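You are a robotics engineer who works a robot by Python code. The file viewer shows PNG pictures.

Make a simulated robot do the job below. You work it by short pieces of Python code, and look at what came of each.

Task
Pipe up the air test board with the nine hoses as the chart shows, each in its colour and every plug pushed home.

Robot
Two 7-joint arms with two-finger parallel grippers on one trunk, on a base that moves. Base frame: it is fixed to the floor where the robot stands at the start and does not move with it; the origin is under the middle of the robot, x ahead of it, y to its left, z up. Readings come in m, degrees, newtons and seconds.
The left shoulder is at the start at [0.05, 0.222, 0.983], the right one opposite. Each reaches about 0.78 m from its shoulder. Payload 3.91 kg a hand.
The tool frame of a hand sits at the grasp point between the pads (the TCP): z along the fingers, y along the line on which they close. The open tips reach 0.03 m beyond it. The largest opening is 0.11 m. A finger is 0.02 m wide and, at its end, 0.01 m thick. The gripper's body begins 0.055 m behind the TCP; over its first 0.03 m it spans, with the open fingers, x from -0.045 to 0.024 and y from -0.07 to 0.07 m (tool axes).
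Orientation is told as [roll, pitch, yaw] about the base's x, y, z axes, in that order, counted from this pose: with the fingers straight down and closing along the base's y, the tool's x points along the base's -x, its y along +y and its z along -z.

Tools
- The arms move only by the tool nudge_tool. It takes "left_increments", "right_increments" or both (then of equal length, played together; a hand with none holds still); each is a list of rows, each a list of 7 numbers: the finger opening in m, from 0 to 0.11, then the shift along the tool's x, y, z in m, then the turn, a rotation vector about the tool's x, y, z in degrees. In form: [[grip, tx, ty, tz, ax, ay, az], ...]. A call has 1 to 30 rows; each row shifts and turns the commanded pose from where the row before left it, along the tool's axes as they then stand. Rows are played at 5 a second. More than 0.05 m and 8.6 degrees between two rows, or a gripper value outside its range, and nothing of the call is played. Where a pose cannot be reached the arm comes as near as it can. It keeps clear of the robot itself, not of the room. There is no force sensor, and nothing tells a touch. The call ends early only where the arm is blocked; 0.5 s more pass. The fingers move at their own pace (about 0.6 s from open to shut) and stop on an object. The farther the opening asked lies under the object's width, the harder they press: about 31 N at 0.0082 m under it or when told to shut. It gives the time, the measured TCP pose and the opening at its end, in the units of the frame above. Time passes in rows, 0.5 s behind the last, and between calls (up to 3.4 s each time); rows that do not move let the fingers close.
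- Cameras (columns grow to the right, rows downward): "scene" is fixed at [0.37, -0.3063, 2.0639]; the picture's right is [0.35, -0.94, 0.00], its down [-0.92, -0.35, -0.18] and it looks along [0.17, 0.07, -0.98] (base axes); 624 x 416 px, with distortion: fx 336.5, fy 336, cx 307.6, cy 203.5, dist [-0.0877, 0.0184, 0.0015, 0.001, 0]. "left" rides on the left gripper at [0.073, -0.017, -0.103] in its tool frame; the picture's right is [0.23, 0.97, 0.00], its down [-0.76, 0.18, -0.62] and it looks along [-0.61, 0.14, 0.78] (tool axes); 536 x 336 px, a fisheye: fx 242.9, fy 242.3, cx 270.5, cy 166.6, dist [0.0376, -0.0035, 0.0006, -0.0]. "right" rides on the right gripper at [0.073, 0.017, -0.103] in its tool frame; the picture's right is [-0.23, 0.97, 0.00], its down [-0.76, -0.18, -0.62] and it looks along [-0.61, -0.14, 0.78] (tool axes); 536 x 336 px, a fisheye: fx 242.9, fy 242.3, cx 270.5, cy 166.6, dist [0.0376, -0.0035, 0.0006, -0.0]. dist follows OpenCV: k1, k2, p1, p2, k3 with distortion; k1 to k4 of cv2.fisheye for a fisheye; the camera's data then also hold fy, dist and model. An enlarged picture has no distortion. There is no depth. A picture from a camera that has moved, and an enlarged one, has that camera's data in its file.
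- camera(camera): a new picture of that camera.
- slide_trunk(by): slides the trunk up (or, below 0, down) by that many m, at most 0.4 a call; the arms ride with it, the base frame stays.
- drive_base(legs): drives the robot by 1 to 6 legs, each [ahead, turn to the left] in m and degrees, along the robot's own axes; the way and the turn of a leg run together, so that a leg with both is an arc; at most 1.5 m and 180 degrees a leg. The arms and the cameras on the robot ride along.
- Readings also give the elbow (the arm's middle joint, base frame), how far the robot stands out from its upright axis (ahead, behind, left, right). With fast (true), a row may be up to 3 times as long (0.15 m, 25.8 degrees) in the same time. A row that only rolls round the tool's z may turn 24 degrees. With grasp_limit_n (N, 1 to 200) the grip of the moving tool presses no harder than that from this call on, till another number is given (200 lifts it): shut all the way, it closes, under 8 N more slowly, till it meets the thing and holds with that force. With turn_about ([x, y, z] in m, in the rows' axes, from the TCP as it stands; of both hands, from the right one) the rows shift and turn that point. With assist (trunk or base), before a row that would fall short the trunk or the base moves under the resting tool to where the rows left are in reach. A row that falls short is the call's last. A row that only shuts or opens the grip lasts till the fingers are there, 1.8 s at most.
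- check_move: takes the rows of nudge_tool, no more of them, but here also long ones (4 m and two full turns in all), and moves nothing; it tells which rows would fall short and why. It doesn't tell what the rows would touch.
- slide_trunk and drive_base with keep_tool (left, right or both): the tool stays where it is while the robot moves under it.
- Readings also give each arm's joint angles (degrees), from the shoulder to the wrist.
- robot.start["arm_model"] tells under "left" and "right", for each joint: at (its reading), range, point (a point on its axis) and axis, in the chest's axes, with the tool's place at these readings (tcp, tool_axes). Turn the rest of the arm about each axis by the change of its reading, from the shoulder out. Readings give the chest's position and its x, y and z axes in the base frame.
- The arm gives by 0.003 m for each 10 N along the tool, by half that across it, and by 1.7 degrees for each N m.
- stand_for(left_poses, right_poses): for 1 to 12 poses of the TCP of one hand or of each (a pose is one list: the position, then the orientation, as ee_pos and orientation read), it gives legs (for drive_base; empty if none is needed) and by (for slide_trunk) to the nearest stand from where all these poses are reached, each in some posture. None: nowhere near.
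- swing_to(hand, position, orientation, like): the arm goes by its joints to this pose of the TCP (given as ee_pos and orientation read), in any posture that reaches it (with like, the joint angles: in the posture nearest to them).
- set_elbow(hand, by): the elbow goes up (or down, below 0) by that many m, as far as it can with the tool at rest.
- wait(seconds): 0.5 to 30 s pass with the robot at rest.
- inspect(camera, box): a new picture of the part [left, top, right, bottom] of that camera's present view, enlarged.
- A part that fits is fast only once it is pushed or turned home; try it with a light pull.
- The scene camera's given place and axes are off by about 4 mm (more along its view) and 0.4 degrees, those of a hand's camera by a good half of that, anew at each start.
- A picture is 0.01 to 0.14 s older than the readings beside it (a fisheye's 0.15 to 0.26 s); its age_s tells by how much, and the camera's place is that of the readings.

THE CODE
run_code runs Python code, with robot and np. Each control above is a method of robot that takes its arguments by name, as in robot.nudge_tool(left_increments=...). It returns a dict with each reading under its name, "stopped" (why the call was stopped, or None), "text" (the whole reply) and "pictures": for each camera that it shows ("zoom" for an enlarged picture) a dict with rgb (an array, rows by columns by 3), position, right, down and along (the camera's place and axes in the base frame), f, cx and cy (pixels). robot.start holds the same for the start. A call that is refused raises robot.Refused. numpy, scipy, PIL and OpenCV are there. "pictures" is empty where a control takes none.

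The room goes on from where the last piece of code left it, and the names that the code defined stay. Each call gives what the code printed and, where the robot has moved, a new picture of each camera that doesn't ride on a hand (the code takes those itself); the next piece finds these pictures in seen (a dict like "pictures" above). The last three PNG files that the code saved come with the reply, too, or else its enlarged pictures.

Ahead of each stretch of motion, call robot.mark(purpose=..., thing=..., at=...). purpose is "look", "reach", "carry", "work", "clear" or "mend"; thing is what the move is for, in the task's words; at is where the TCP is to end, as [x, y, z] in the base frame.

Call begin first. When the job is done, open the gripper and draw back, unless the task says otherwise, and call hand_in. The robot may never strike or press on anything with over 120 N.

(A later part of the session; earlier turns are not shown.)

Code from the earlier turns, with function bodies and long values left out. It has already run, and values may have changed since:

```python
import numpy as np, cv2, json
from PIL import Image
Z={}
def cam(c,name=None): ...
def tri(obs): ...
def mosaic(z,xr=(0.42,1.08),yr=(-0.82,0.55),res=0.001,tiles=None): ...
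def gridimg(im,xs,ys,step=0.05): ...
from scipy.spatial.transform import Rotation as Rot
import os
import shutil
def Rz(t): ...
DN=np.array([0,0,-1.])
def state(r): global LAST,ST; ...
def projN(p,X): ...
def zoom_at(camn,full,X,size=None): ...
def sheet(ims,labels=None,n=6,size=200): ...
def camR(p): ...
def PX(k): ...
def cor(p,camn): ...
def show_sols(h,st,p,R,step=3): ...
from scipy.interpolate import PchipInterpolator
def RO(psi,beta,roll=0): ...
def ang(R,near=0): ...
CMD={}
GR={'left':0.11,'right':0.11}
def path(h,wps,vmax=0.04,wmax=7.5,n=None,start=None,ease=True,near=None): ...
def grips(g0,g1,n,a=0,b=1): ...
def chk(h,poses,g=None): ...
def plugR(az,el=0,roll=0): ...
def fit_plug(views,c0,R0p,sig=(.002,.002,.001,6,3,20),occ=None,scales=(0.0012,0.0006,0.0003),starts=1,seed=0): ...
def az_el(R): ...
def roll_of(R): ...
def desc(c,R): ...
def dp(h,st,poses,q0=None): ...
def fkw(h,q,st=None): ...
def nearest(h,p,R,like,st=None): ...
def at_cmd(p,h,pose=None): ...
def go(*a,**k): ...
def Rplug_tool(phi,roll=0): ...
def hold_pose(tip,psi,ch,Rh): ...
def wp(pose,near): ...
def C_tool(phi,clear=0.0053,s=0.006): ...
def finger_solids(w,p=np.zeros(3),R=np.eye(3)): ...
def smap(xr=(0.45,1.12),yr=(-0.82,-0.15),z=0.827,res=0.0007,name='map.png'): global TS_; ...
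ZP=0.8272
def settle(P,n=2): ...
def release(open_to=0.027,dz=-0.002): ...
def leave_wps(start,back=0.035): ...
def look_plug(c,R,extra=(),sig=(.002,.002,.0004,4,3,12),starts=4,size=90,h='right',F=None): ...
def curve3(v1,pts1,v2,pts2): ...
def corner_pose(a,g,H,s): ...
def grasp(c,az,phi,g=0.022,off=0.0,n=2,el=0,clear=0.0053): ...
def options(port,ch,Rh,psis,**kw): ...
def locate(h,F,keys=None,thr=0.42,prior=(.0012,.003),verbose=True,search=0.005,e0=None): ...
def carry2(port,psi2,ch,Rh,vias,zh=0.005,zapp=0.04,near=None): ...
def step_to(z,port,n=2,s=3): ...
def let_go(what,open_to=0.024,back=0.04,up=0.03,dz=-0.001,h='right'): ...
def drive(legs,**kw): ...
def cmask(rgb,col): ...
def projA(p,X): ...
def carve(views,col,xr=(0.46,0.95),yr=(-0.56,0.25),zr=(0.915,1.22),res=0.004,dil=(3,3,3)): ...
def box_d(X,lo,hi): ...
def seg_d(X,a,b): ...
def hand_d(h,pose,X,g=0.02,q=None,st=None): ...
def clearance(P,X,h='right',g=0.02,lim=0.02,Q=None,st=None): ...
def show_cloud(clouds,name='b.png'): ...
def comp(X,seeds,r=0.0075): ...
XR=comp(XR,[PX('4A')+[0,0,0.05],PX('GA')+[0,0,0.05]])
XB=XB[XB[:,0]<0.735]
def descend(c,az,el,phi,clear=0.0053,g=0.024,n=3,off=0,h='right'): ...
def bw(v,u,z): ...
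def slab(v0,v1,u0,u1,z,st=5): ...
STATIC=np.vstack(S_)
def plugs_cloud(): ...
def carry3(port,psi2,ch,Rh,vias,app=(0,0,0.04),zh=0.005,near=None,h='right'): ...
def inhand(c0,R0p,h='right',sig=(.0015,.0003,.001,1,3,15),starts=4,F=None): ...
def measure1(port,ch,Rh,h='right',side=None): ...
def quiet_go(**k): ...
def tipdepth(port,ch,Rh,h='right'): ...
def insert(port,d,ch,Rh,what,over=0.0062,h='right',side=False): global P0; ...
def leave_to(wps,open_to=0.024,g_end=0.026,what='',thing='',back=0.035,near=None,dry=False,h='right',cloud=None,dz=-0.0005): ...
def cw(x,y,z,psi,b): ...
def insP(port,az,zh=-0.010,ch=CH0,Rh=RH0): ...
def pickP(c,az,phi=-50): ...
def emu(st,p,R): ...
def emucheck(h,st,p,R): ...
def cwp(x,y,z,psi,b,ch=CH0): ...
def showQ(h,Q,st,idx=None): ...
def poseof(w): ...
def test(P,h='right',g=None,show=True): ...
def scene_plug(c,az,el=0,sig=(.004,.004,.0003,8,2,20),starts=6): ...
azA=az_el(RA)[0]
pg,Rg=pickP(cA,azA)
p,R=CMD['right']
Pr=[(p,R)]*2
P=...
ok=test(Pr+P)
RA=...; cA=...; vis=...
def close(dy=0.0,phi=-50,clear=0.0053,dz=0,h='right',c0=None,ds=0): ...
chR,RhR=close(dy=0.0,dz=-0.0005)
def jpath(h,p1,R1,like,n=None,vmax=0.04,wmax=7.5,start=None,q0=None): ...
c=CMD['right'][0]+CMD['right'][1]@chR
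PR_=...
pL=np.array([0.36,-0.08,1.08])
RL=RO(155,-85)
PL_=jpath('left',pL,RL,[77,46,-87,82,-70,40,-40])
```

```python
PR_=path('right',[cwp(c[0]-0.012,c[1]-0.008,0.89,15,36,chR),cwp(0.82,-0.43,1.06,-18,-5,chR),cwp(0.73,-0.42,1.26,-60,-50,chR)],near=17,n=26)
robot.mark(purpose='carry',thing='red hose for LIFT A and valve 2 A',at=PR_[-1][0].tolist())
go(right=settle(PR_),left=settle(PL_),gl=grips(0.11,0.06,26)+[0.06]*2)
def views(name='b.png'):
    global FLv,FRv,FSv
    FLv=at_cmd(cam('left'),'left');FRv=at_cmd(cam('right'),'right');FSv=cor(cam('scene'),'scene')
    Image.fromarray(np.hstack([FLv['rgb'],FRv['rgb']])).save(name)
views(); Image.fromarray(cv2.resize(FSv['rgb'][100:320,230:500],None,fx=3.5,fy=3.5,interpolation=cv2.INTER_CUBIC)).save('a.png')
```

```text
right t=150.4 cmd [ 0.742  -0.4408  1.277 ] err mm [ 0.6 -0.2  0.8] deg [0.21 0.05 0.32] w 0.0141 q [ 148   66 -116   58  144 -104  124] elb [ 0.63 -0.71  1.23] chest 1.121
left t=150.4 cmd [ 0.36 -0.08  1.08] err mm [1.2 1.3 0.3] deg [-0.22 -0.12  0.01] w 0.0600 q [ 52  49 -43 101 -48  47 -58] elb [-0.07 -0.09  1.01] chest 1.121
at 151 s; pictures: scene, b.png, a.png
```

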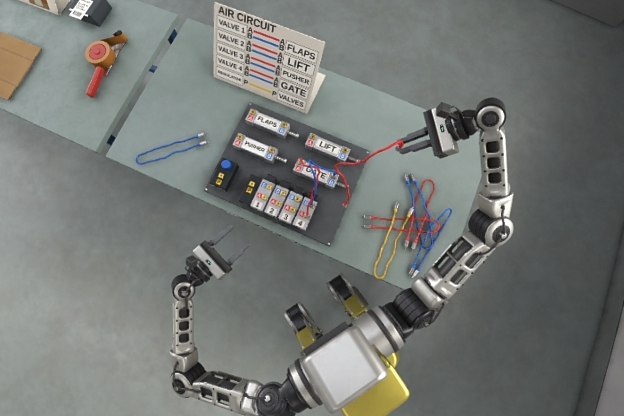

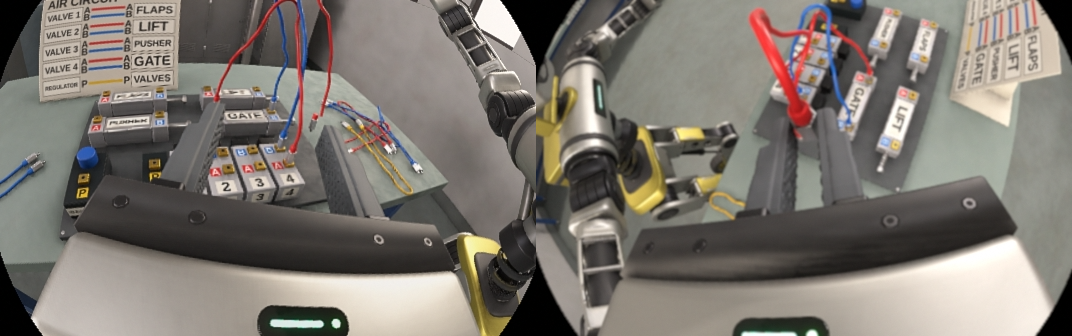

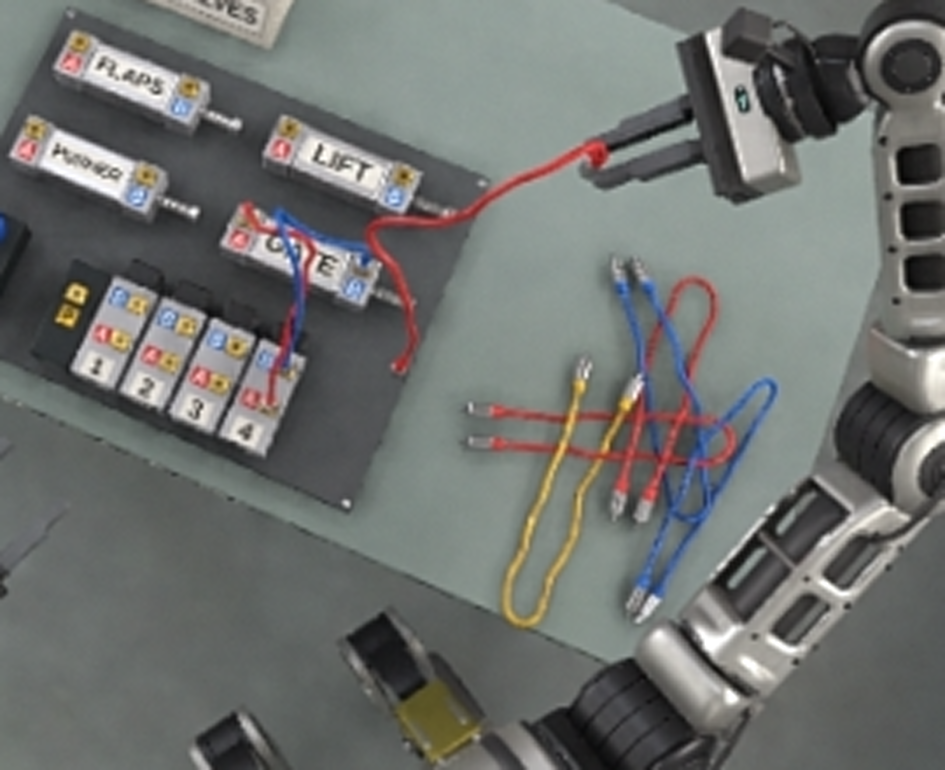

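```python
u=np.array([230+399/3.5-0.36,100+366/3.5-0.36])
X,e=tri([(FSv,*u),(FLv,315,121)]); print(X,e)
zl=at_cmd(zoom_at('left',FLv,X,50),'left'); zs=cor(zoom_at('scene',FSv,X,48),'scene')
c2,R2,sc,vis=fit_plug([zl,zs],X,plugR(90,-70),sig=(.005,.005,.005,15,15,20),starts=10,scales=(0.003,0.0015,0.0008)); print(desc(c2,R2),sc)
Image.fromarray(sheet(vis+[zl['rgb'],zs['rgb']],None,4,300)).save('a.png')
Xh=carve([FSv,FLv],'r',xr=(0.5,0.8),yr=(-0.5,-0.1),zr=(0.9,1.35),dil=(3,3)); XB_=carve([FSv,FLv],'b',xr=(0.5,0.8),yr=(-0.5,-0.1),zr=(0.9,1.35),dil=(3,3)); show_cloud([(Xh,(255,60,60)),(XB_,(60,120,255))])
```

```text
[ 0.6208 -0.349   0.903 ] [0.0028, 0.0028]
c [ 0.6295 -0.3471  0.9143] az -54.0 el -75.3 roll 13 0.18028674350411478
Traceback (most recent call last):
  File "code123", line 6, in <module>
    Xh=carve([FSv,FLv],'r',xr=(0.5,0.8),yr=(-0.5,-0.1),zr=(0.9,1.35),dil=(3,3)); XB_=carve([FSv,FLv],'b',xr=(0.5,0.8),yr=(-0.5,-0.1),zr=(0.9,1.35),dil=(3,3)); show_cloud([(Xh,(255,60,60)),(XB_,(60,120,255))])
  File "code92", line 15, in carve
    m=cv2.dilate(cmask(p['rgb'],col).astype(np.uint8),np.ones((k,k),np.uint8)); uv=np.round(projA(p,X)).astype(int); H,W=m.shape
                                                                                            ~~~~~^^^^^
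  File "code92", line 11, in projA
    raise ValueError
ValueError
at 154 s; pictures: a.png
```

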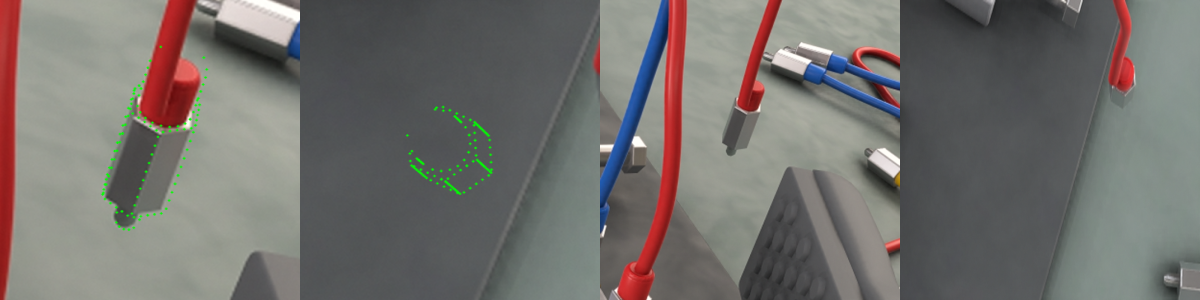

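```python
ims=[]
for i in range(3):
    zl=at_cmd(zoom_at('left',FLv,X,60),'left'); zs=cor(zoom_at('scene',FSv,X,72),'scene'); ims+=[zl['rgb'],zs['rgb']]; print(zl.get('age_s'),zs.get('age_s'))
Image.fromarray(sheet(ims,None,6,220)).save('a.png')
```

```text
0.189 0.039
0.179 0.042
0.182 0.048
at 158 s; pictures: a.png
```

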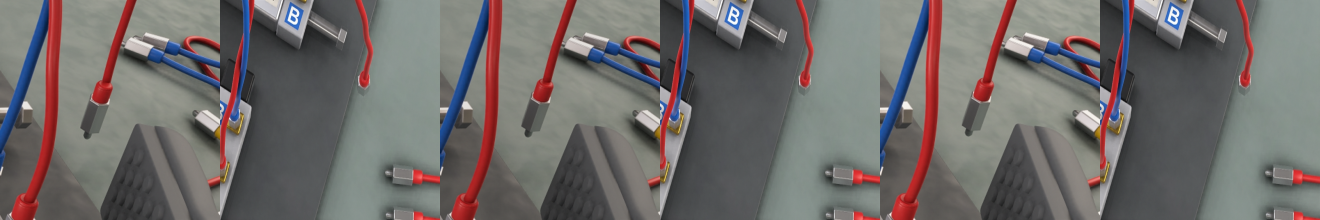

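```python
def blobtri(X0,col='r',sl=60,ss=60,hs=('left',)):
    return [at_cmd(zoom_at(h,at_cmd(cam(h),h),X0,sl),h) for h in hs]+[cor(zoom_at('scene',cor(cam('scene'),'scene'),X0,ss),'scene')]
zl,zs=blobtri(X)
Image.fromarray(np.hstack([cv2.resize(zl['rgb'],None,fx=500/zl['rgb'].shape[0],fy=500/zl['rgb'].shape[0]),cv2.resize(zs['rgb'],None,fx=500/zs['rgb'].shape[0],fy=500/zs['rgb'].shape[0])])).save('a.png'); print(zl['rgb'].shape,zs['rgb'].shape)
def projA(p,X):
    if 'model' not in p: return projN(p,X)
    D=(X-p['position'])@camR(p);k=p['dist']
    if p['model']=='fisheye':
        r=np.hypot(D[:,0],D[:,1])+1e-9;t=np.arctan2(r,D[:,2]);td=t*(1+k[0]*t**2+k[1]*t**4+k[2]*t**6)
        return np.stack([p['cx']+p['f']*td*D[:,0]/r,p['cy']+p['fy']*td*D[:,1]/r],1)
    x=D[:,0]/D[:,2];y=D[:,1]/D[:,2];r2=x*x+y*y;g=1+k[0]*r2+k[1]*r2*r2
    return np.stack([p['cx']+p['f']*(x*g+2*k[2]*x*y+k[3]*(r2+2*x*x)),p['cy']+p['fy']*(y*g+k[2]*(r2+2*y*y)+2*k[3]*x*y)],1)
views()
Xh=carve([FSv,FLv],'r',xr=(0.5,0.8),yr=(-0.5,-0.1),zr=(0.9,1.35),dil=(3,3)); XB_=carve([FSv,FLv],'b',xr=(0.5,0.8),yr=(-0.5,-0.1),zr=(0.9,1.35),dil=(3,3)); show_cloud([(Xh,(255,60,60)),(XB_,(60,120,255))],'c.png')
```

```text
(536, 536, 3) (414, 624, 3)
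at 158 s; pictures: a.png, b.png, c.png
```

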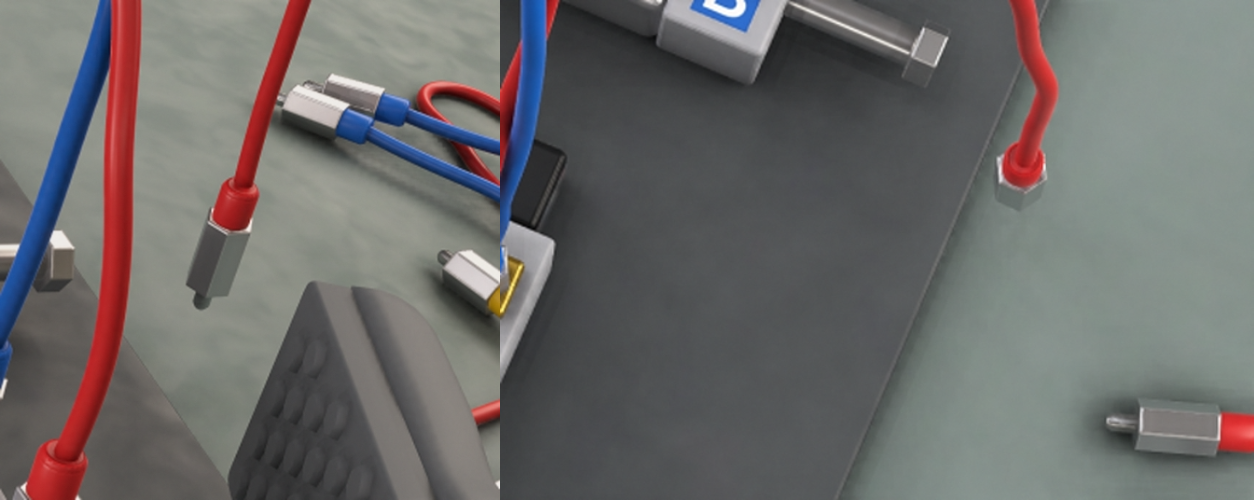

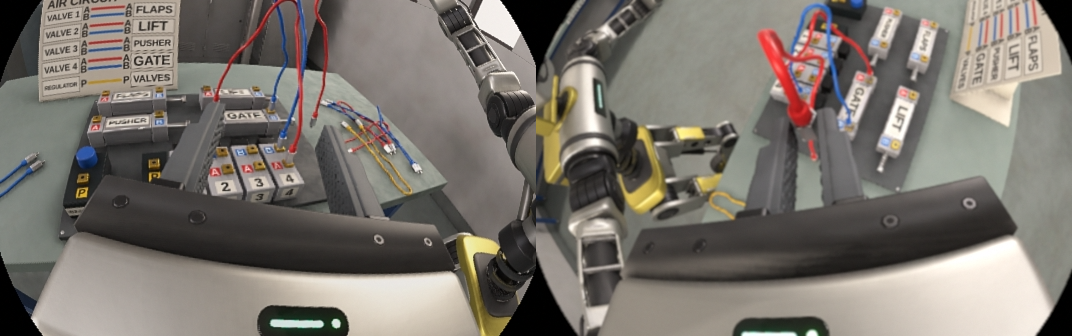

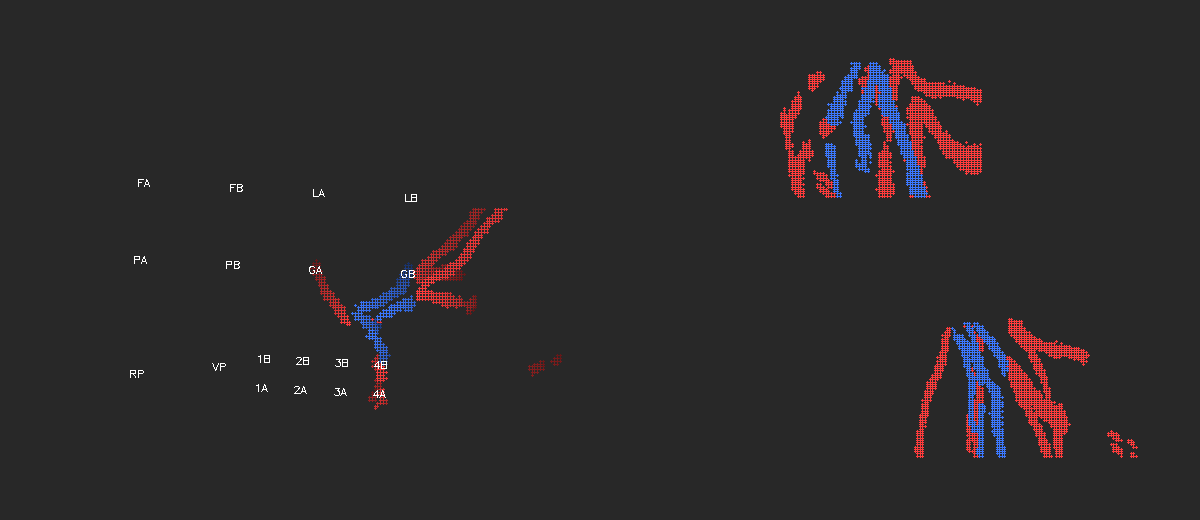

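```python
def path(h,wps,vmax=0.04,wmax=7.5,n=None,start=None,ease=True,near=None,ramp=None):
    """wps: list of (p,psi,beta[,roll]); smooth poses from the commanded pose"""
    p0,R0c=start or CMD[h]; a0=ang(R0c,wps[0][1] if near is None else near)
    V=np.array([[*p0,*a0]]+[[*w[0],w[1],w[2],w[3] if len(w)>3 else 0] for w in wps])
    d=np.maximum(np.linalg.norm(np.diff(V[:,:3],axis=0),axis=1)/vmax,np.linalg.norm(np.diff(V[:,3:],axis=0),axis=1)/wmax); s=np.r_[0,np.cumsum(np.maximum(d,1e-3)**0.7)]
    if len(V)>2: F=PchipInterpolator(s,V)
    else: F=lambda t:V[0]+(V[1]-V[0])*(np.asarray(t)/s[-1])[...,None]
    t=np.linspace(0,s[-1],600);W=F(t);c=np.r_[0,np.cumsum(np.maximum(np.linalg.norm(np.diff(W[:,:3],axis=0),axis=1)/vmax,np.linalg.norm(np.diff(W[:,3:],axis=0),axis=1)/wmax)+1e-9)]
    def prof(n):
        v=np.ones(n)
        if ramp: i=np.arange(1,n+1); return np.minimum(1,np.minimum(i/ramp[0],(n+1-i)/ramp[1]))
        if ease and n>=4: v[0]=0.55;v[-1]=0.35;v[-2]=0.7
        return v
    if n is None:
        n=1
        while prof(n).sum()<c[-1]-1e-4: n+=1
    v=prof(n); u=np.cumsum(v)/v.sum()*c[-1]; W=F(np.interp(u,c,t))
    return [(w[:3].copy(),RO(*w[3:])) for w in W]
a,e=tri([(zl,220*536/500,258*536/500),(zs,(1022-500)*414/500,185*414/500)]); print(a,e, 'offset',a-[0.73,-0.42,1.26])
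P=path('right',[cwp(0.60,-0.45,1.29,-60,-50,chR),cwp(0.52,-0.37,1.305,-60,-50,chR),cwp(0.515,-0.27,1.31,-63,-50,chR),cwp(0.55,-0.17,1.31,-68,-50,chR)],ramp=(6,6)); test(P)
cost,Q,mn=dp('right',ST,P,LAST['right_joint angles']); showQ('right',Q,ST)
```

```text
[ 0.6623 -0.3815  0.8716] [0.0004, 0.0004] offset [-0.0677  0.0385 -0.3884]
right 17 286 9 [ 143.   36. -112.   70.  146.  -68.  157.] every row is in reach
    0 [ 147   68 -112   61  142 -104  127] elb [ 0.63 -0.71  1.23]
    3 [ 152   75 -106   76  141 -104  140] elb [ 0.63 -0.74  1.21]
    6 [ 159   76 -103   95  144  -96  159] elb [ 0.62 -0.76  1.2 ]
    10 [ 157   55 -113   93  148  -74  160] elb [ 0.6  -0.69  1.29]
    13 [ 149   40 -115   79  149  -67  157] elb [ 0.59 -0.62  1.32]
    16 [ 143   36 -112   70  146  -68  157] elb [ 0.59 -0.58  1.32]
at 158 s; pictures: scene
```

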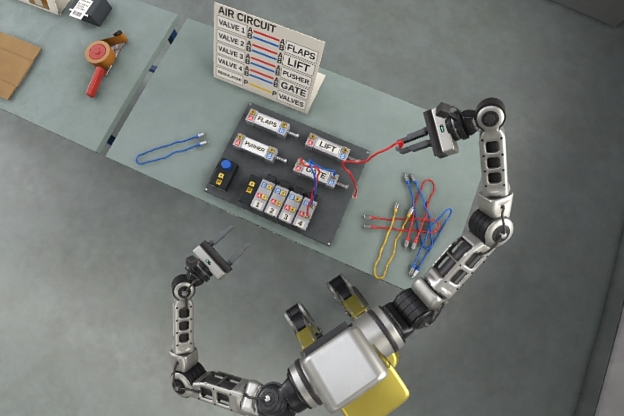

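```python
P=path('right',[cwp(0.61,-0.45,1.31,-60,-50,chR),cwp(0.53,-0.37,1.33,-58,-50,chR),cwp(0.52,-0.27,1.34,-61,-50,chR),cwp(0.555,-0.17,1.34,-68,-50,chR)],ramp=(6,6))
if test(P):
    robot.mark(purpose='carry',thing='red hose, its free plug to the left hand',at=P[-1][0].tolist()); go(right=P); views()
```

```text
right 17 229 10 [ 141.   32. -106.   61.  143.  -75.  157.] every row is in reach
right t=161.3 cmd [ 0.564  -0.1923  1.357 ] err mm [ 0.6 -0.4  0.2] deg [ 0.25  0.17 -0.02] w 0.0141 q [ 138   33 -101   60  139  -77  158] elb [ 0.58 -0.56  1.31] chest 1.120
at 161 s; pictures: scene, b.png
```

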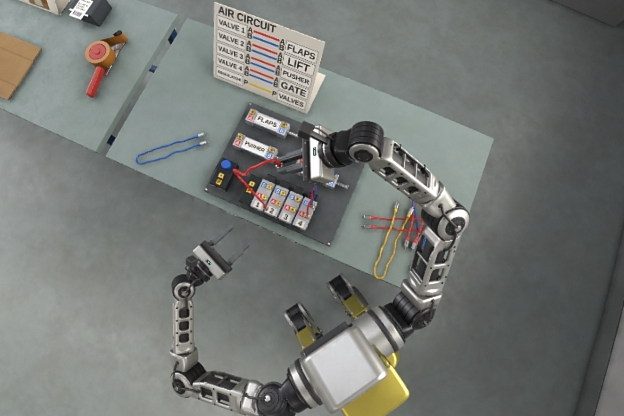

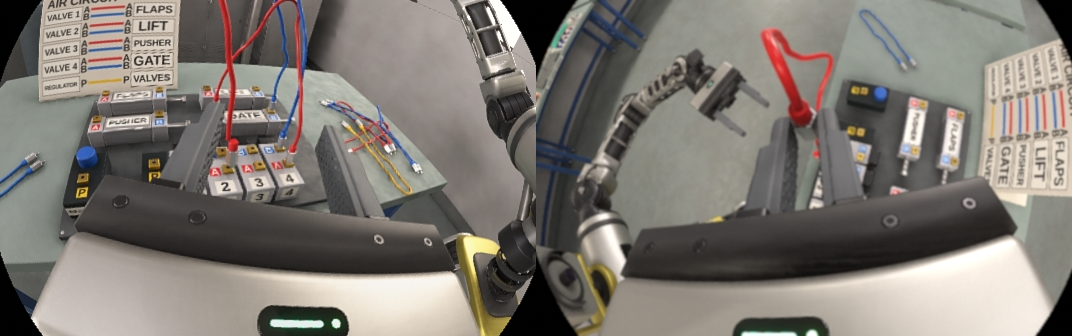

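```python
X=np.array([0.555,-0.17,1.34])+Rz(np.array(np.radians(-8)))@[-0.068,0.0385,-0.388]; print(X)
def two(X,hs=('left',),sl=70,ss=72,name='a.png'):
    global VV
    VV=blobtri(X,hs=hs,sl=sl,ss=ss); ims=[]
    for v in VV:
        k=500/v['rgb'].shape[0]; im=cv2.resize(v['rgb'],None,fx=k,fy=k); u=projN(v,X)*k; cv2.drawMarker(im,(int(u[0]),int(u[1])),(0,255,0),cv2.MARKER_CROSS,8); ims.append(im)
    Image.fromarray(np.hstack(ims)).save(name); print([i.shape[1] for i in ims])
def tri2(*uv):
    o=0;obs=[]
    for v,(a,b) in zip(VV,uv):
        k=500/v['rgb'].shape[0]; obs.append((v,(a-o)/k,b/k)); o+=round(v['rgb'].shape[1]*k)
    return tri(obs)
two(X)
```

```text
[ 0.493  -0.1224  0.952 ]
[500, 754]
at 163 s; pictures: a.png
```

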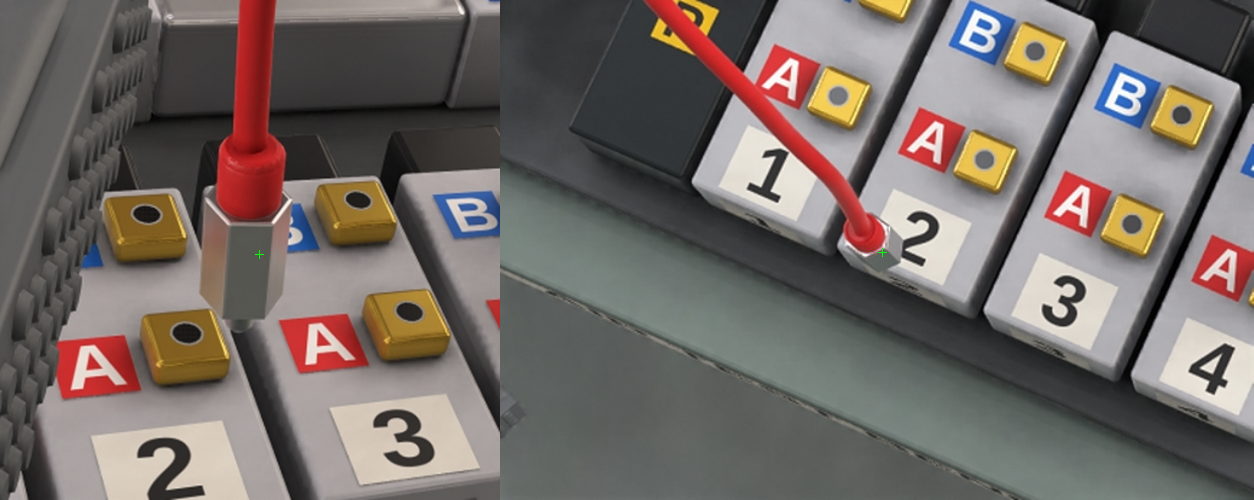

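```python
def hangR(tilt_xy=(0,0),roll=0):
    a=np.array([tilt_xy[0],tilt_xy[1],-1.]);a/=np.linalg.norm(a); R=plugR(0,-90,roll); return Rot.from_rotvec(np.cross(DN,a)).as_matrix()@R
def hdesc(c,R): a=R[:,0]; return 'c %s lean xy %s deg, flats az %.0f'%(c.round(4),np.degrees(np.arcsin(a[:2])).round(1),np.degrees(np.arctan2(R[1,2],R[0,2]))%60)
def fit_hang(VV,c,R=None,sig=(.002,.002,.002,7,7,15),starts=3,name='a.png'):
    out=[]
    for R_ in ([hangR(roll=r_) for r_ in (0,20,40)] if R is None else [R]):
        out.append(fit_plug(VV,np.asarray(c,float),R_,sig=sig,starts=starts,scales=(0.002,0.001,0.0005,0.0003)))
    c,R,sc,vis=max(out,key=lambda o:o[2]); print(hdesc(c,R),'sc',[round(o[2],3) for o in out]); Image.fromarray(sheet(vis,None,len(vis),400)).save(name); return c,R
X,e=tri2((243,255),(873,246)); print(X,e)
c2,R2=fit_hang(VV,X)
CA=np.array([0.0,0,0.027])
def air_pose(c,Rp,az,ct=CA,phi=-50):
    R=RO(az+180,phi); a=R@Rplug_tool(phi)[:,0]; R=Rot.from_rotvec(np.cross(a,Rp[:,0])/max(np.linalg.norm(np.cross(a,Rp[:,0])),1e-9)*np.arccos(np.clip(a@Rp[:,0],-1,1))).as_matrix()@R
    return np.asarray(c)-R@ct,R
pg,Rg=air_pose(c2,R2,-20); a=ang(Rg,160); print(pg,a)
P=path('left',[(pg-0.06*Rg[:,2]+[0,0,0.005],a[0],a[1]-6,a[2]),(pg,*a)],near=160); test(P,'left'); clearance(P,STATIC,'left',g=0.045)
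```

```text
[ 0.4936 -0.1191  0.952 ] [0.0004, 0.0004]
c [ 0.4938 -0.1195  0.9535] lean xy [-1.1 -4. ] deg, flats az 47 sc [np.float64(0.283), np.float64(0.284), np.float64(0.28)]
[ 0.4747 -0.1112  0.9707] [164.9021 -50.1718   6.3885]
left 8 70 43 [ 65.  26. -58.  87. -92.  62. -24.] every row is in reach
  min 0.069 finger row 7/8 at [ 0.5  -0.08  0.87] | close:
at 163 s; pictures: scene, a.png
```

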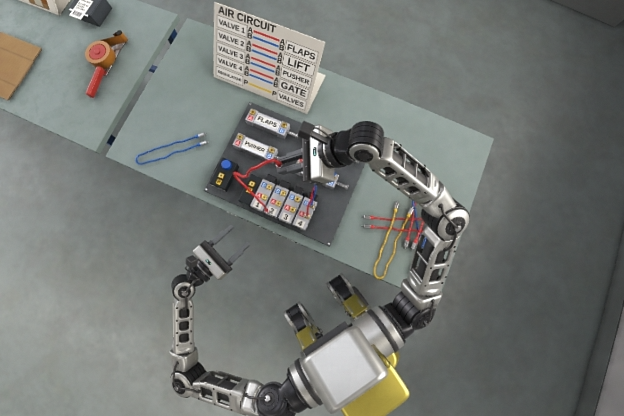

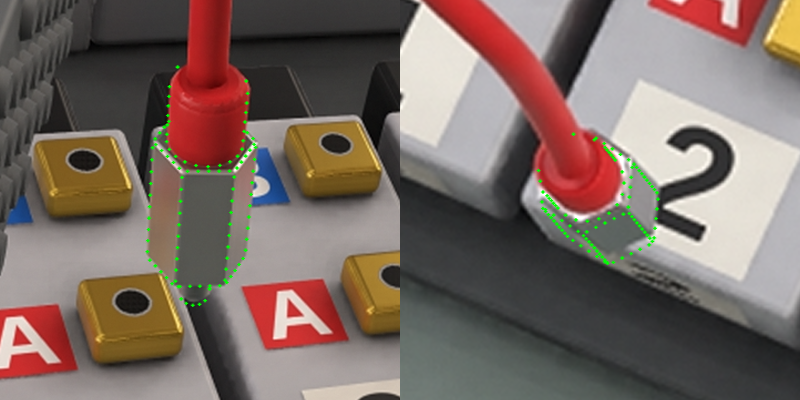

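```python
robot.mark(purpose='reach',thing='free plug of the red hose',at=pg.tolist())
go(left=settle(P,2),gl=grips(0.06,0.036,len(P))+[0.036]*2)
def look_hang(c,R,h='left',scene=True):
    global VV
    F=at_cmd(cam(h),h); v=at_cmd(zoom_at(h,F,c,84),h)
    c1,R1,sc,vis=fit_plug([v],c,R,sig=(.002,.002,.002,4,4,12),starts=6,occ=finger_solids(LAST[h+'_gripper_width'],*CMD[h]),scales=(0.0012,0.0006,0.0003,0.00015))
    p,Rt=CMD[h]; ct=Rt.T@(c1-p); a=Rt.T@R1[:,0]; print(hdesc(c1,R1),'sc %.3f'%sc,'| in tool',(ct*1e3).round(1),'phi %.1f side %.1f roll %.0f'%(np.degrees(np.arctan2(a[0],a[2])),np.degrees(np.arcsin(a[1])),roll_of(Rt.T@R1)))
    Image.fromarray(sheet([vis[0],v['rgb'],F['rgb'][:,100:436]],None,3,400)).save('b.png'); return c1,R1
c3,R3_=look_hang(c2,R2)
```

```text
left t=165.6 cmd [ 0.4747 -0.1112  0.9707] err mm [-0.1  3.  -1.3] deg [-0.15 -0.3  -0.19] w 0.0362 q [ 74  29 -72  86 -82  53 -25] elb [ 0.06 -0.07  1.05] chest 1.120
c [ 0.4948 -0.1197  0.9535] lean xy [-0.4 -4.4] deg, flats az 45 sc 0.301 | in tool [ 1.   0.5 27.8] phi -49.3 side 0.1 roll -4
at 166 s; pictures: scene, b.png
```

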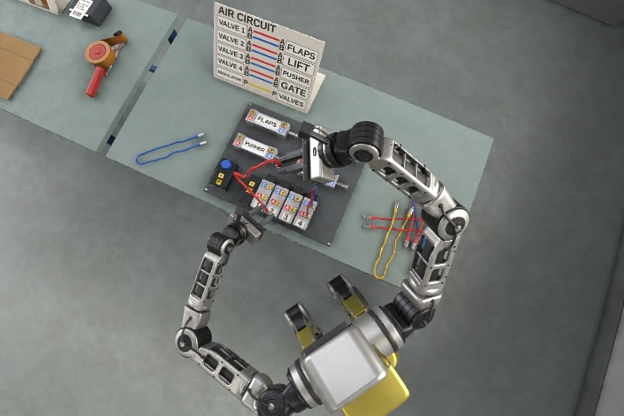

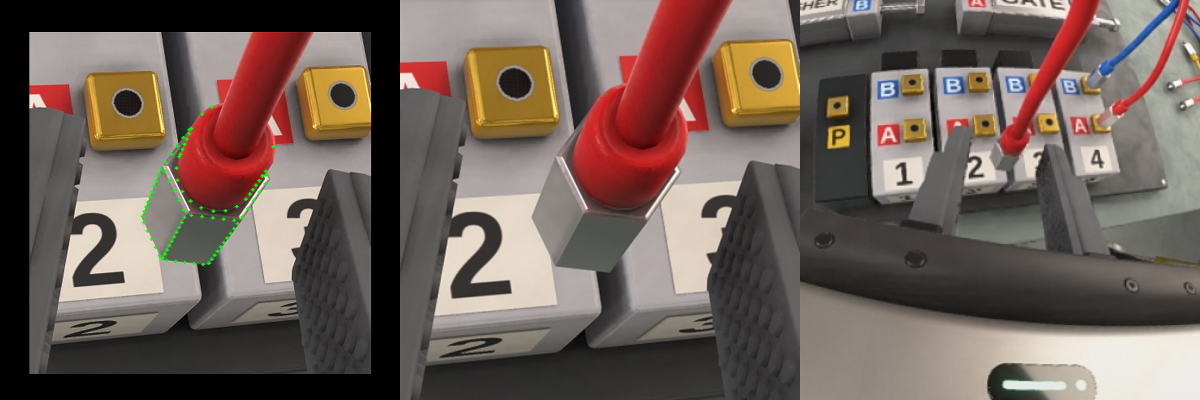

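```python
chL,RhL=close(h='left',c0=np.array([0.001,0,0.0278]))
PL_=path('left',[wp(hold_pose(PX('2A')+[-0.004,0.001,0.035],162,chL,RhL),162),wp(hold_pose(PX('2A')+[0,0,0.005],162,chL,RhL),162)],near=162,n=18)
PR_=carry3('LA',-93,chR,RhR,[(0.70,-0.13,1.24,-78,-50),(0.805,-0.15,1.06,-90,-50)],app=(0,0,0.05),near=-68)
ARC=np.vstack([XR,XB]); print(len(PR_)); test(PL_,'left'); test(PR_); clearance(PR_,np.vstack([STATIC,ARC]),g=0.014); clearance(PL_,np.vstack([STATIC,ARC]),'left',g=0.014)
```

```text
left t=166.5 cmd [ 0.4746 -0.1105  0.9703] err mm [ 0.2  2.1 -0.5] deg [ 0.39 -0.05 -0.  ] w 0.0141 q [ 74  29 -72  86 -82  53 -25] elb [ 0.05 -0.07  1.05] chest 1.120
left in hand c [ 1.25  0.07 27.54] phi -48.8 side 0.4 roll -5 tip [-15.31   0.21  42.02] sc 0.315
15
left 18 3 43 [ 73.  20. -78.  80. -91.  46. -21.] every row is in reach
right 15 55 15 [ 83.  47. -93.  53. 123. -39. 136.] every row is in reach
  min 0.017 finger row 14/15 at [ 0.83 -0.17  0.88] | close: 14:fi17
  min 0.017 finger row 17/18 at [ 0.53 -0.14  0.88] | close: 16:fi19 17:fi17
at 167 s; pictures: scene, a.png
```

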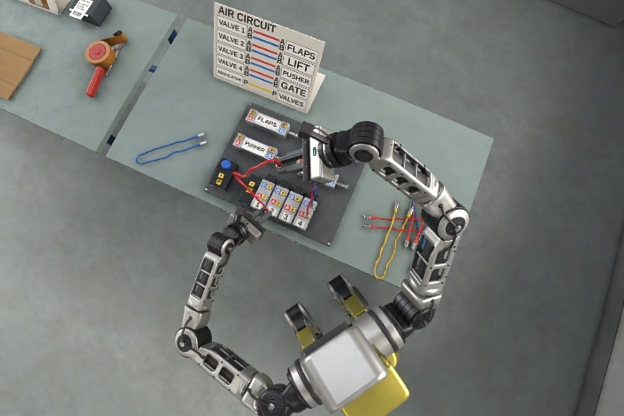

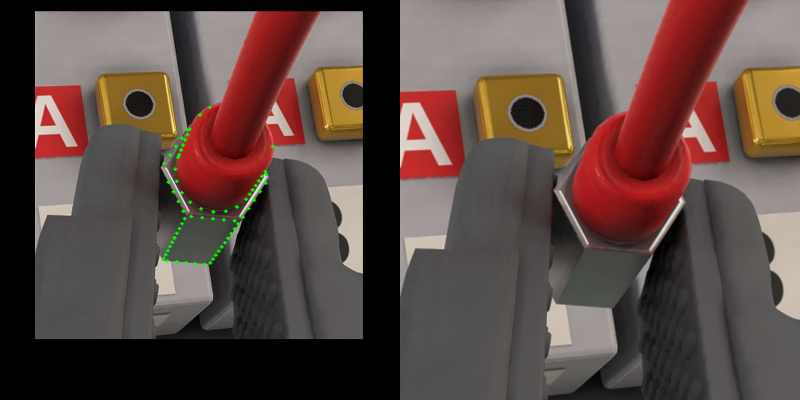

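```python
PL_=path('left',[wp(hold_pose(PX('2A')+[-0.004,0.001,0.035],162,chL,RhL),162),wp(hold_pose(PX('2A')+[0,0,0.005],162,chL,RhL),162)],near=162,n=15)
robot.mark(purpose='carry',thing='red hose to LIFT A and valve 2 A',at=PR_[-1][0].tolist())
go(right=settle(PR_,2),left=settle(PL_,2))
dL,chL,RhL=measure1('2A',chL,RhL,'left'); shutil.copy('b.png','a.png')
dR,chR,RhR=measure1('LA',chR,RhR,'right')
```

```text
right t=170.1 cmd [ 0.8243 -0.1812  0.9248] err mm [-1.4  0.3  0.4] deg [0.19 0.01 0.18] w 0.0141 q [  89   46 -105   53  136  -36  131] elb [ 0.66 -0.56  1.11] chest 1.120
left t=170.1 cmd [ 0.523  -0.1247  0.9248] err mm [-0.2  0.2 -0.4] deg [-0.01  0.34  0.2 ] w 0.0141 q [ 73  20 -78  79 -91  46 -21] elb [ 0.1  -0.09  1.04] chest 1.120
left cam shift mm [ 1.06  0.14 -0.75] deg [-0.03  0.11  0.1 ] PA:0.2 VP:0.3 1A:0.6 1B:0.2 2B:0.3 3A:0.1 3B:0.1
left in hand c [ 1.54 -0.   27.08] phi -48.9 side 0.5 roll -6 tip [-15.05   0.18  41.53] sc 0.359
tool dev [ 0.88  0.11 -0.78] tip-port [0.56 0.26 4.61] tilt [-0.3 -0.1]
right cam shift mm [ 0.34 -0.61  0.01] deg [0.22 0.12 0.11] FB:0.1 PB:0.2 RP:0.3 VP:0.1 1A:0.2 1B:0.2 2A:0.2 2B:0.1 3A:0.2 3B:0.3
right in hand c [ 1.99  0.01 29.65] phi -51.0 side 0.1 roll 0 tip [-15.11   0.04  43.49] sc 0.352
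tool dev [ 0.04 -0.2   0.16] tip-port [-0.33 -0.61  4.77] tilt [-0.2 -1.3]
at 170 s; pictures: scene, a.png, b.png
```

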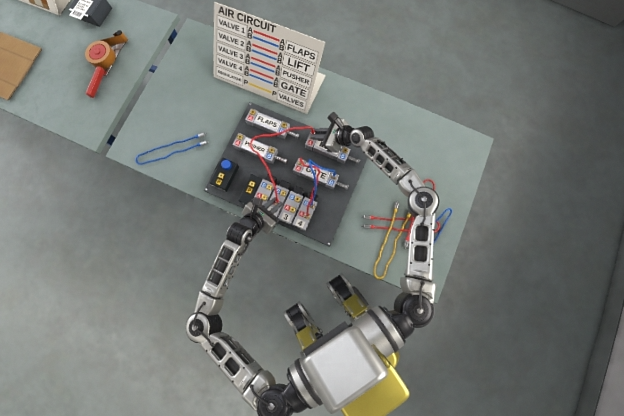

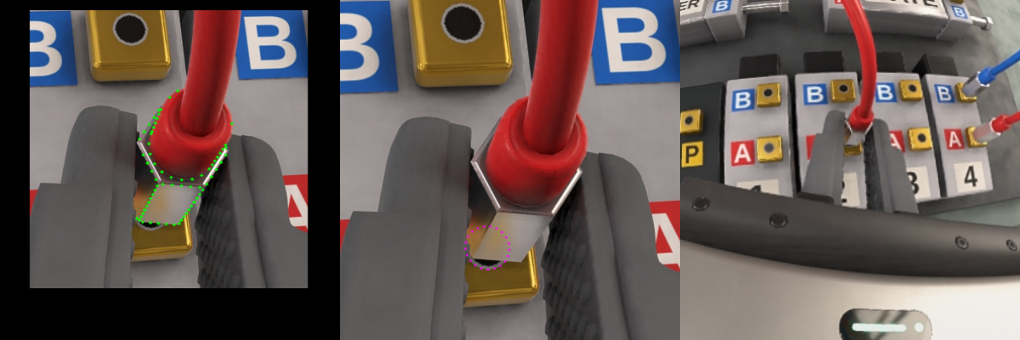

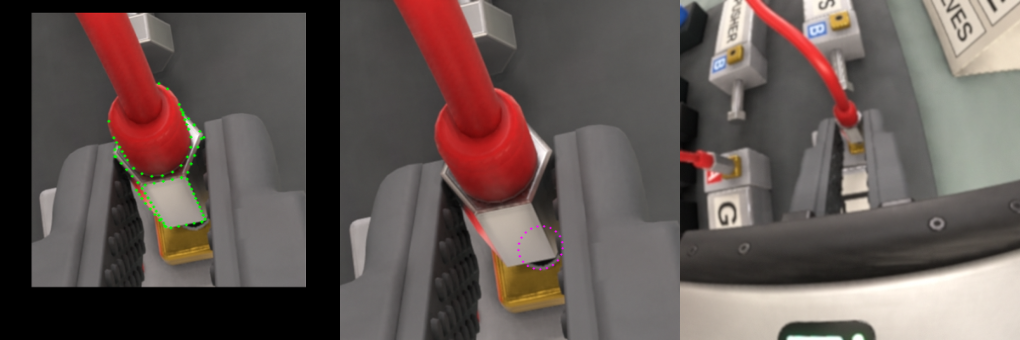

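```python
okR=insert('LA',dR,chR,RhR,'red plug into LIFT A',h='right'); print(okR)
```

```text
entered tip [ 0.   -0.19 -3.3 ] dev [ 0.1 -0.6  2.2]
pressed tip [ 0.22  0.33 -9.49] dev [ 0.4 -0.3  6.6]
pulled tip [ 0.13 -0.03 -9.98] dev [ 0.3 -0.2 -0.9]
right in hand c [ 1.73 -0.09 30.04] phi -51.5 side -0.3 roll -0 tip [-15.5   -0.19  43.73] sc 0.340
True
at 173 s; pictures: scene, c.png
```

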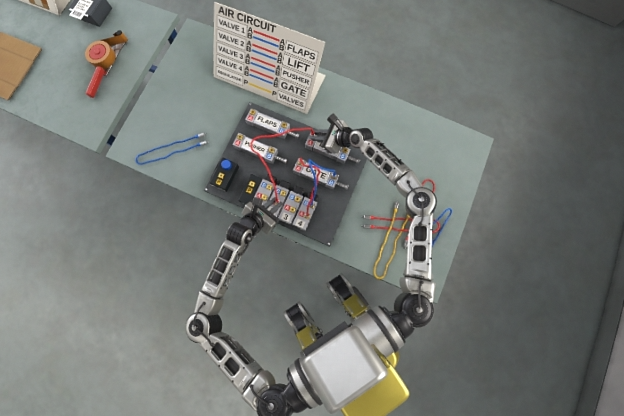

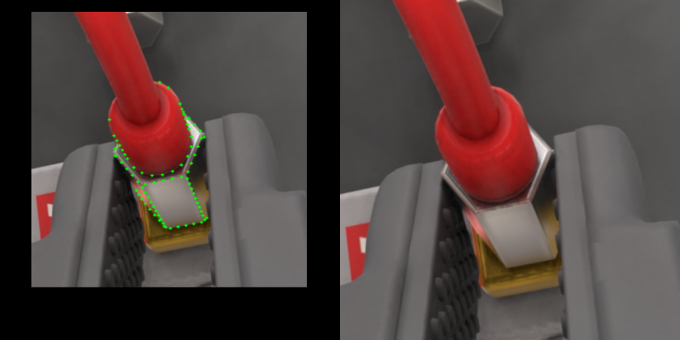

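```python
dL,chL,RhL=measure1('2A',chL,RhL,'left')
okL=insert('2A',dL,chL,RhL,'red plug into valve 2 A',h='left'); print(okL)
```

```text
left cam shift mm [ 1.04  0.69 -0.52] deg [-0.06  0.1   0.12] PA:0.1 RP:0.1 VP:0.5 1A:0.3 1B:0.1 2B:0.1 3A:0.1 3B:0.2
left in hand c [ 1.71 -0.01 26.79] phi -48.9 side 0.6 roll -5 tip [-14.87   0.21  41.24] sc 0.355
tool dev [ 0.87  0.61 -0.53] tip-port [0.45 0.74 5.18] tilt [-0.3 -0.2]
entered tip [ 0.02 -0.26 -2.9 ] dev [0.8 0.4 2. ]
pressed tip [ 0.04 -0.28 -9.91] dev [0.5 0.5 5.5]
pulled tip [ -0.04  -0.27 -10.12] dev [ 0.8  0.3 -1.3]
left in hand c [ 1.53  0.03 27.09] phi -49.0 side 0.5 roll -6 tip [-15.08   0.22  41.52] sc 0.351
True
at 177 s; pictures: scene, b.png, c.png
```

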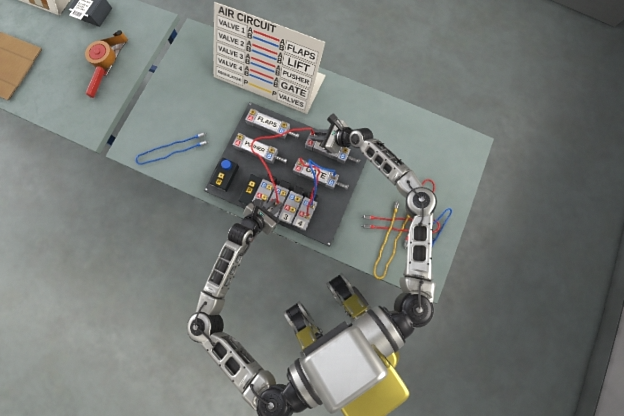

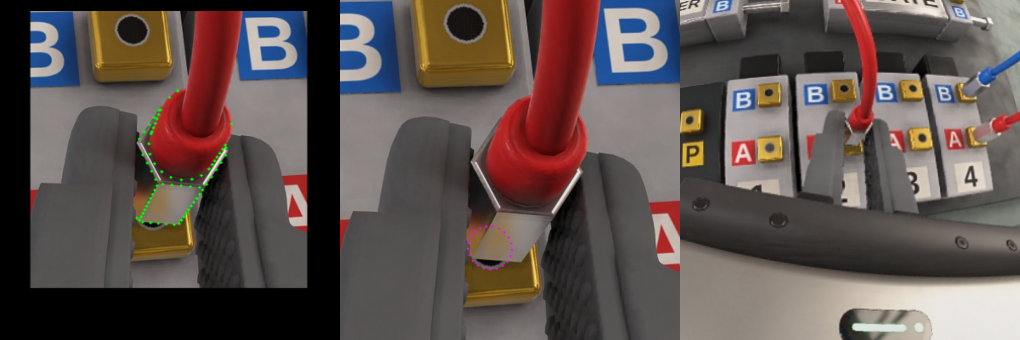

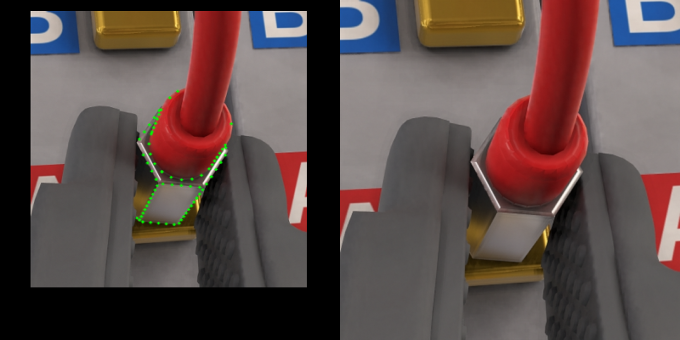

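```python
old=TS_
smap((0.40,0.90),(-0.82,-0.40),res=0.0006,name='map.png')
im,xs,ys=mosaic(0.827,(0.40,0.90),(-0.82,-0.40),0.0006,tiles=old); Image.fromarray(gridimg(im,xs,ys)).save('a.png')
print([k for k in Z.keys()], [f for f in os.listdir('.') if f.endswith('png')])
```

```text
['pileA', 'pileB', 'pileC', 'valves', 'lefth', 'cylL', 'L0', 'R0', 'S0', 'robot', 'Lz0', 'Rz0', 'Rz1', 'robot2', 'robot3', 'Lz1', 'chart', 'Lz2', 'Rz2', 'robot4', 'robot5', 'L1', 'R1', 'L2', 'R2', 'S1', 'zr', 'zs', 'fingers', 'fL', 'fR', 'R3', 'L3', 'gap', 'R5', 'L5', 'L6', 'R6', 'zB2a', 'zB2b', 'R7', 'z7', 'f7', 'R9', 'L9', 'zl9', 'lfL', 'lfR', 'zsb', 'zrb', 'za', 'a'] ['fingers.png', 'robot2.png', 'f7.png', 'robot3.png', 'R2.png', 'Lz0.png', 'L9.png', 'L5.png', 'L3.png', 'robot4.png', 'pileB.png', 'R7.png', 'R9.png', 'a.png', 'mapB.png', 'R0.png', 'gap.png', 'Rz0.png', 'c.png', 'L1.png', 'robot.png', 'R3.png', 'map.png', 'robot5.png', 'R6.png', 'board.png', 'Rz2.png', 'mapR.png', 'lfR.png', 'R5.png', 'chart.png', 'R2s.png', 'fL.png', 'pileA.png', 'lefth.png', 'hoses.png', 'L6.png', 'valves.png', 'pileC.png', 'L2s.png', 'Lz2.png', 'R1.png', 'fR.png', 'L0.png', 'L2.png', 'Rz1.png', 'cylL.png', 'lfL.png', 'b.png', 'Lz1.png']
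at 177 s; pictures: map.png, a.png
```

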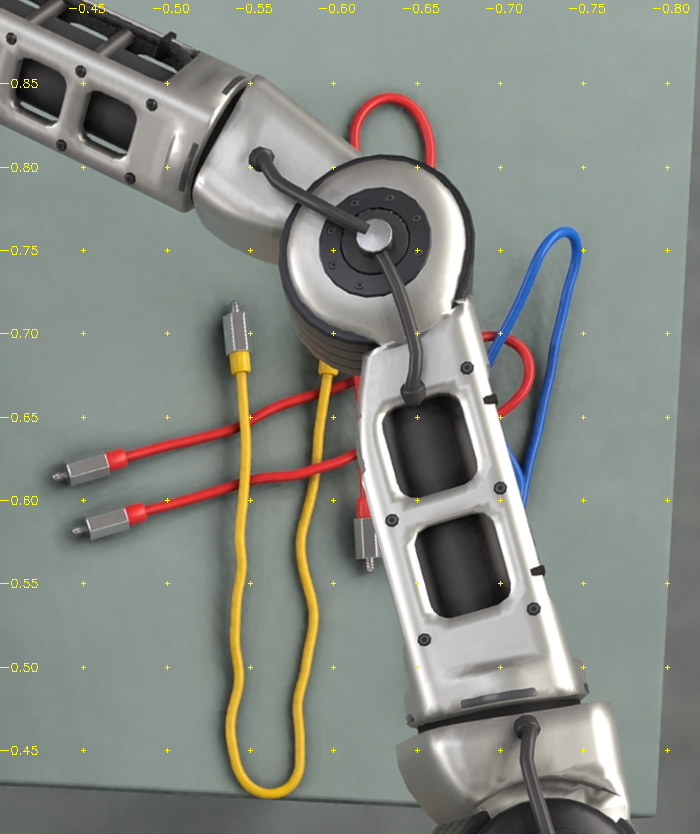

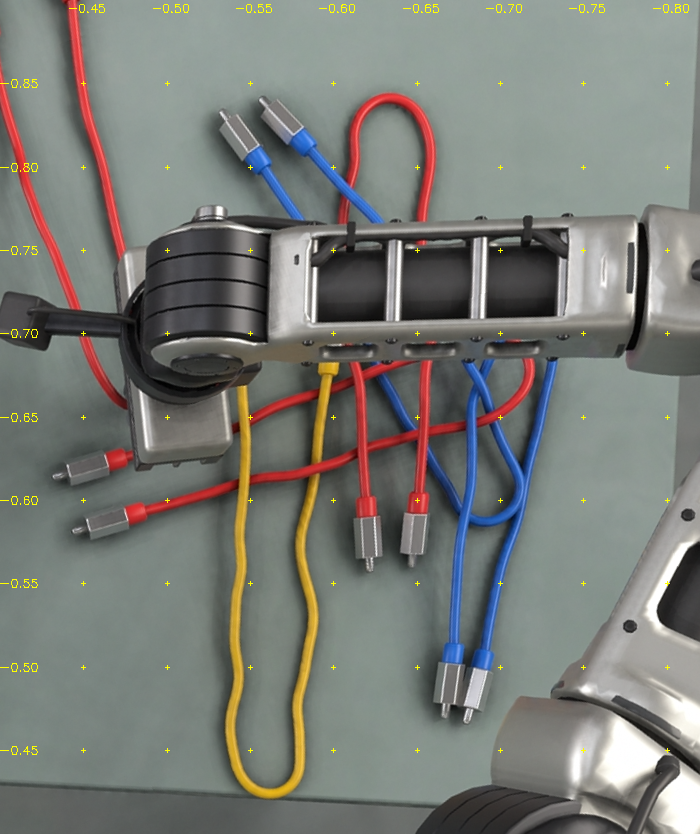

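View /tmp/hoses.png

```text
The path /tmp/hoses.png does not exist. Please provide a valid path.
```

```python
print(os.getcwd())
for k in ('pileA','pileB','pileC'): print(k,Z[k]['rgb'].shape)
Image.open('mapR.png').save('a.png'); Image.open('pileB.png').save('b.png'); Image.open('pileC.png').save('c.png')
```

```text
/workdir/runs/start0
pileA (414, 624, 3)
pileB (414, 624, 3)
pileC (414, 624, 3)
at 177 s; pictures: a.png, b.png, c.png
```

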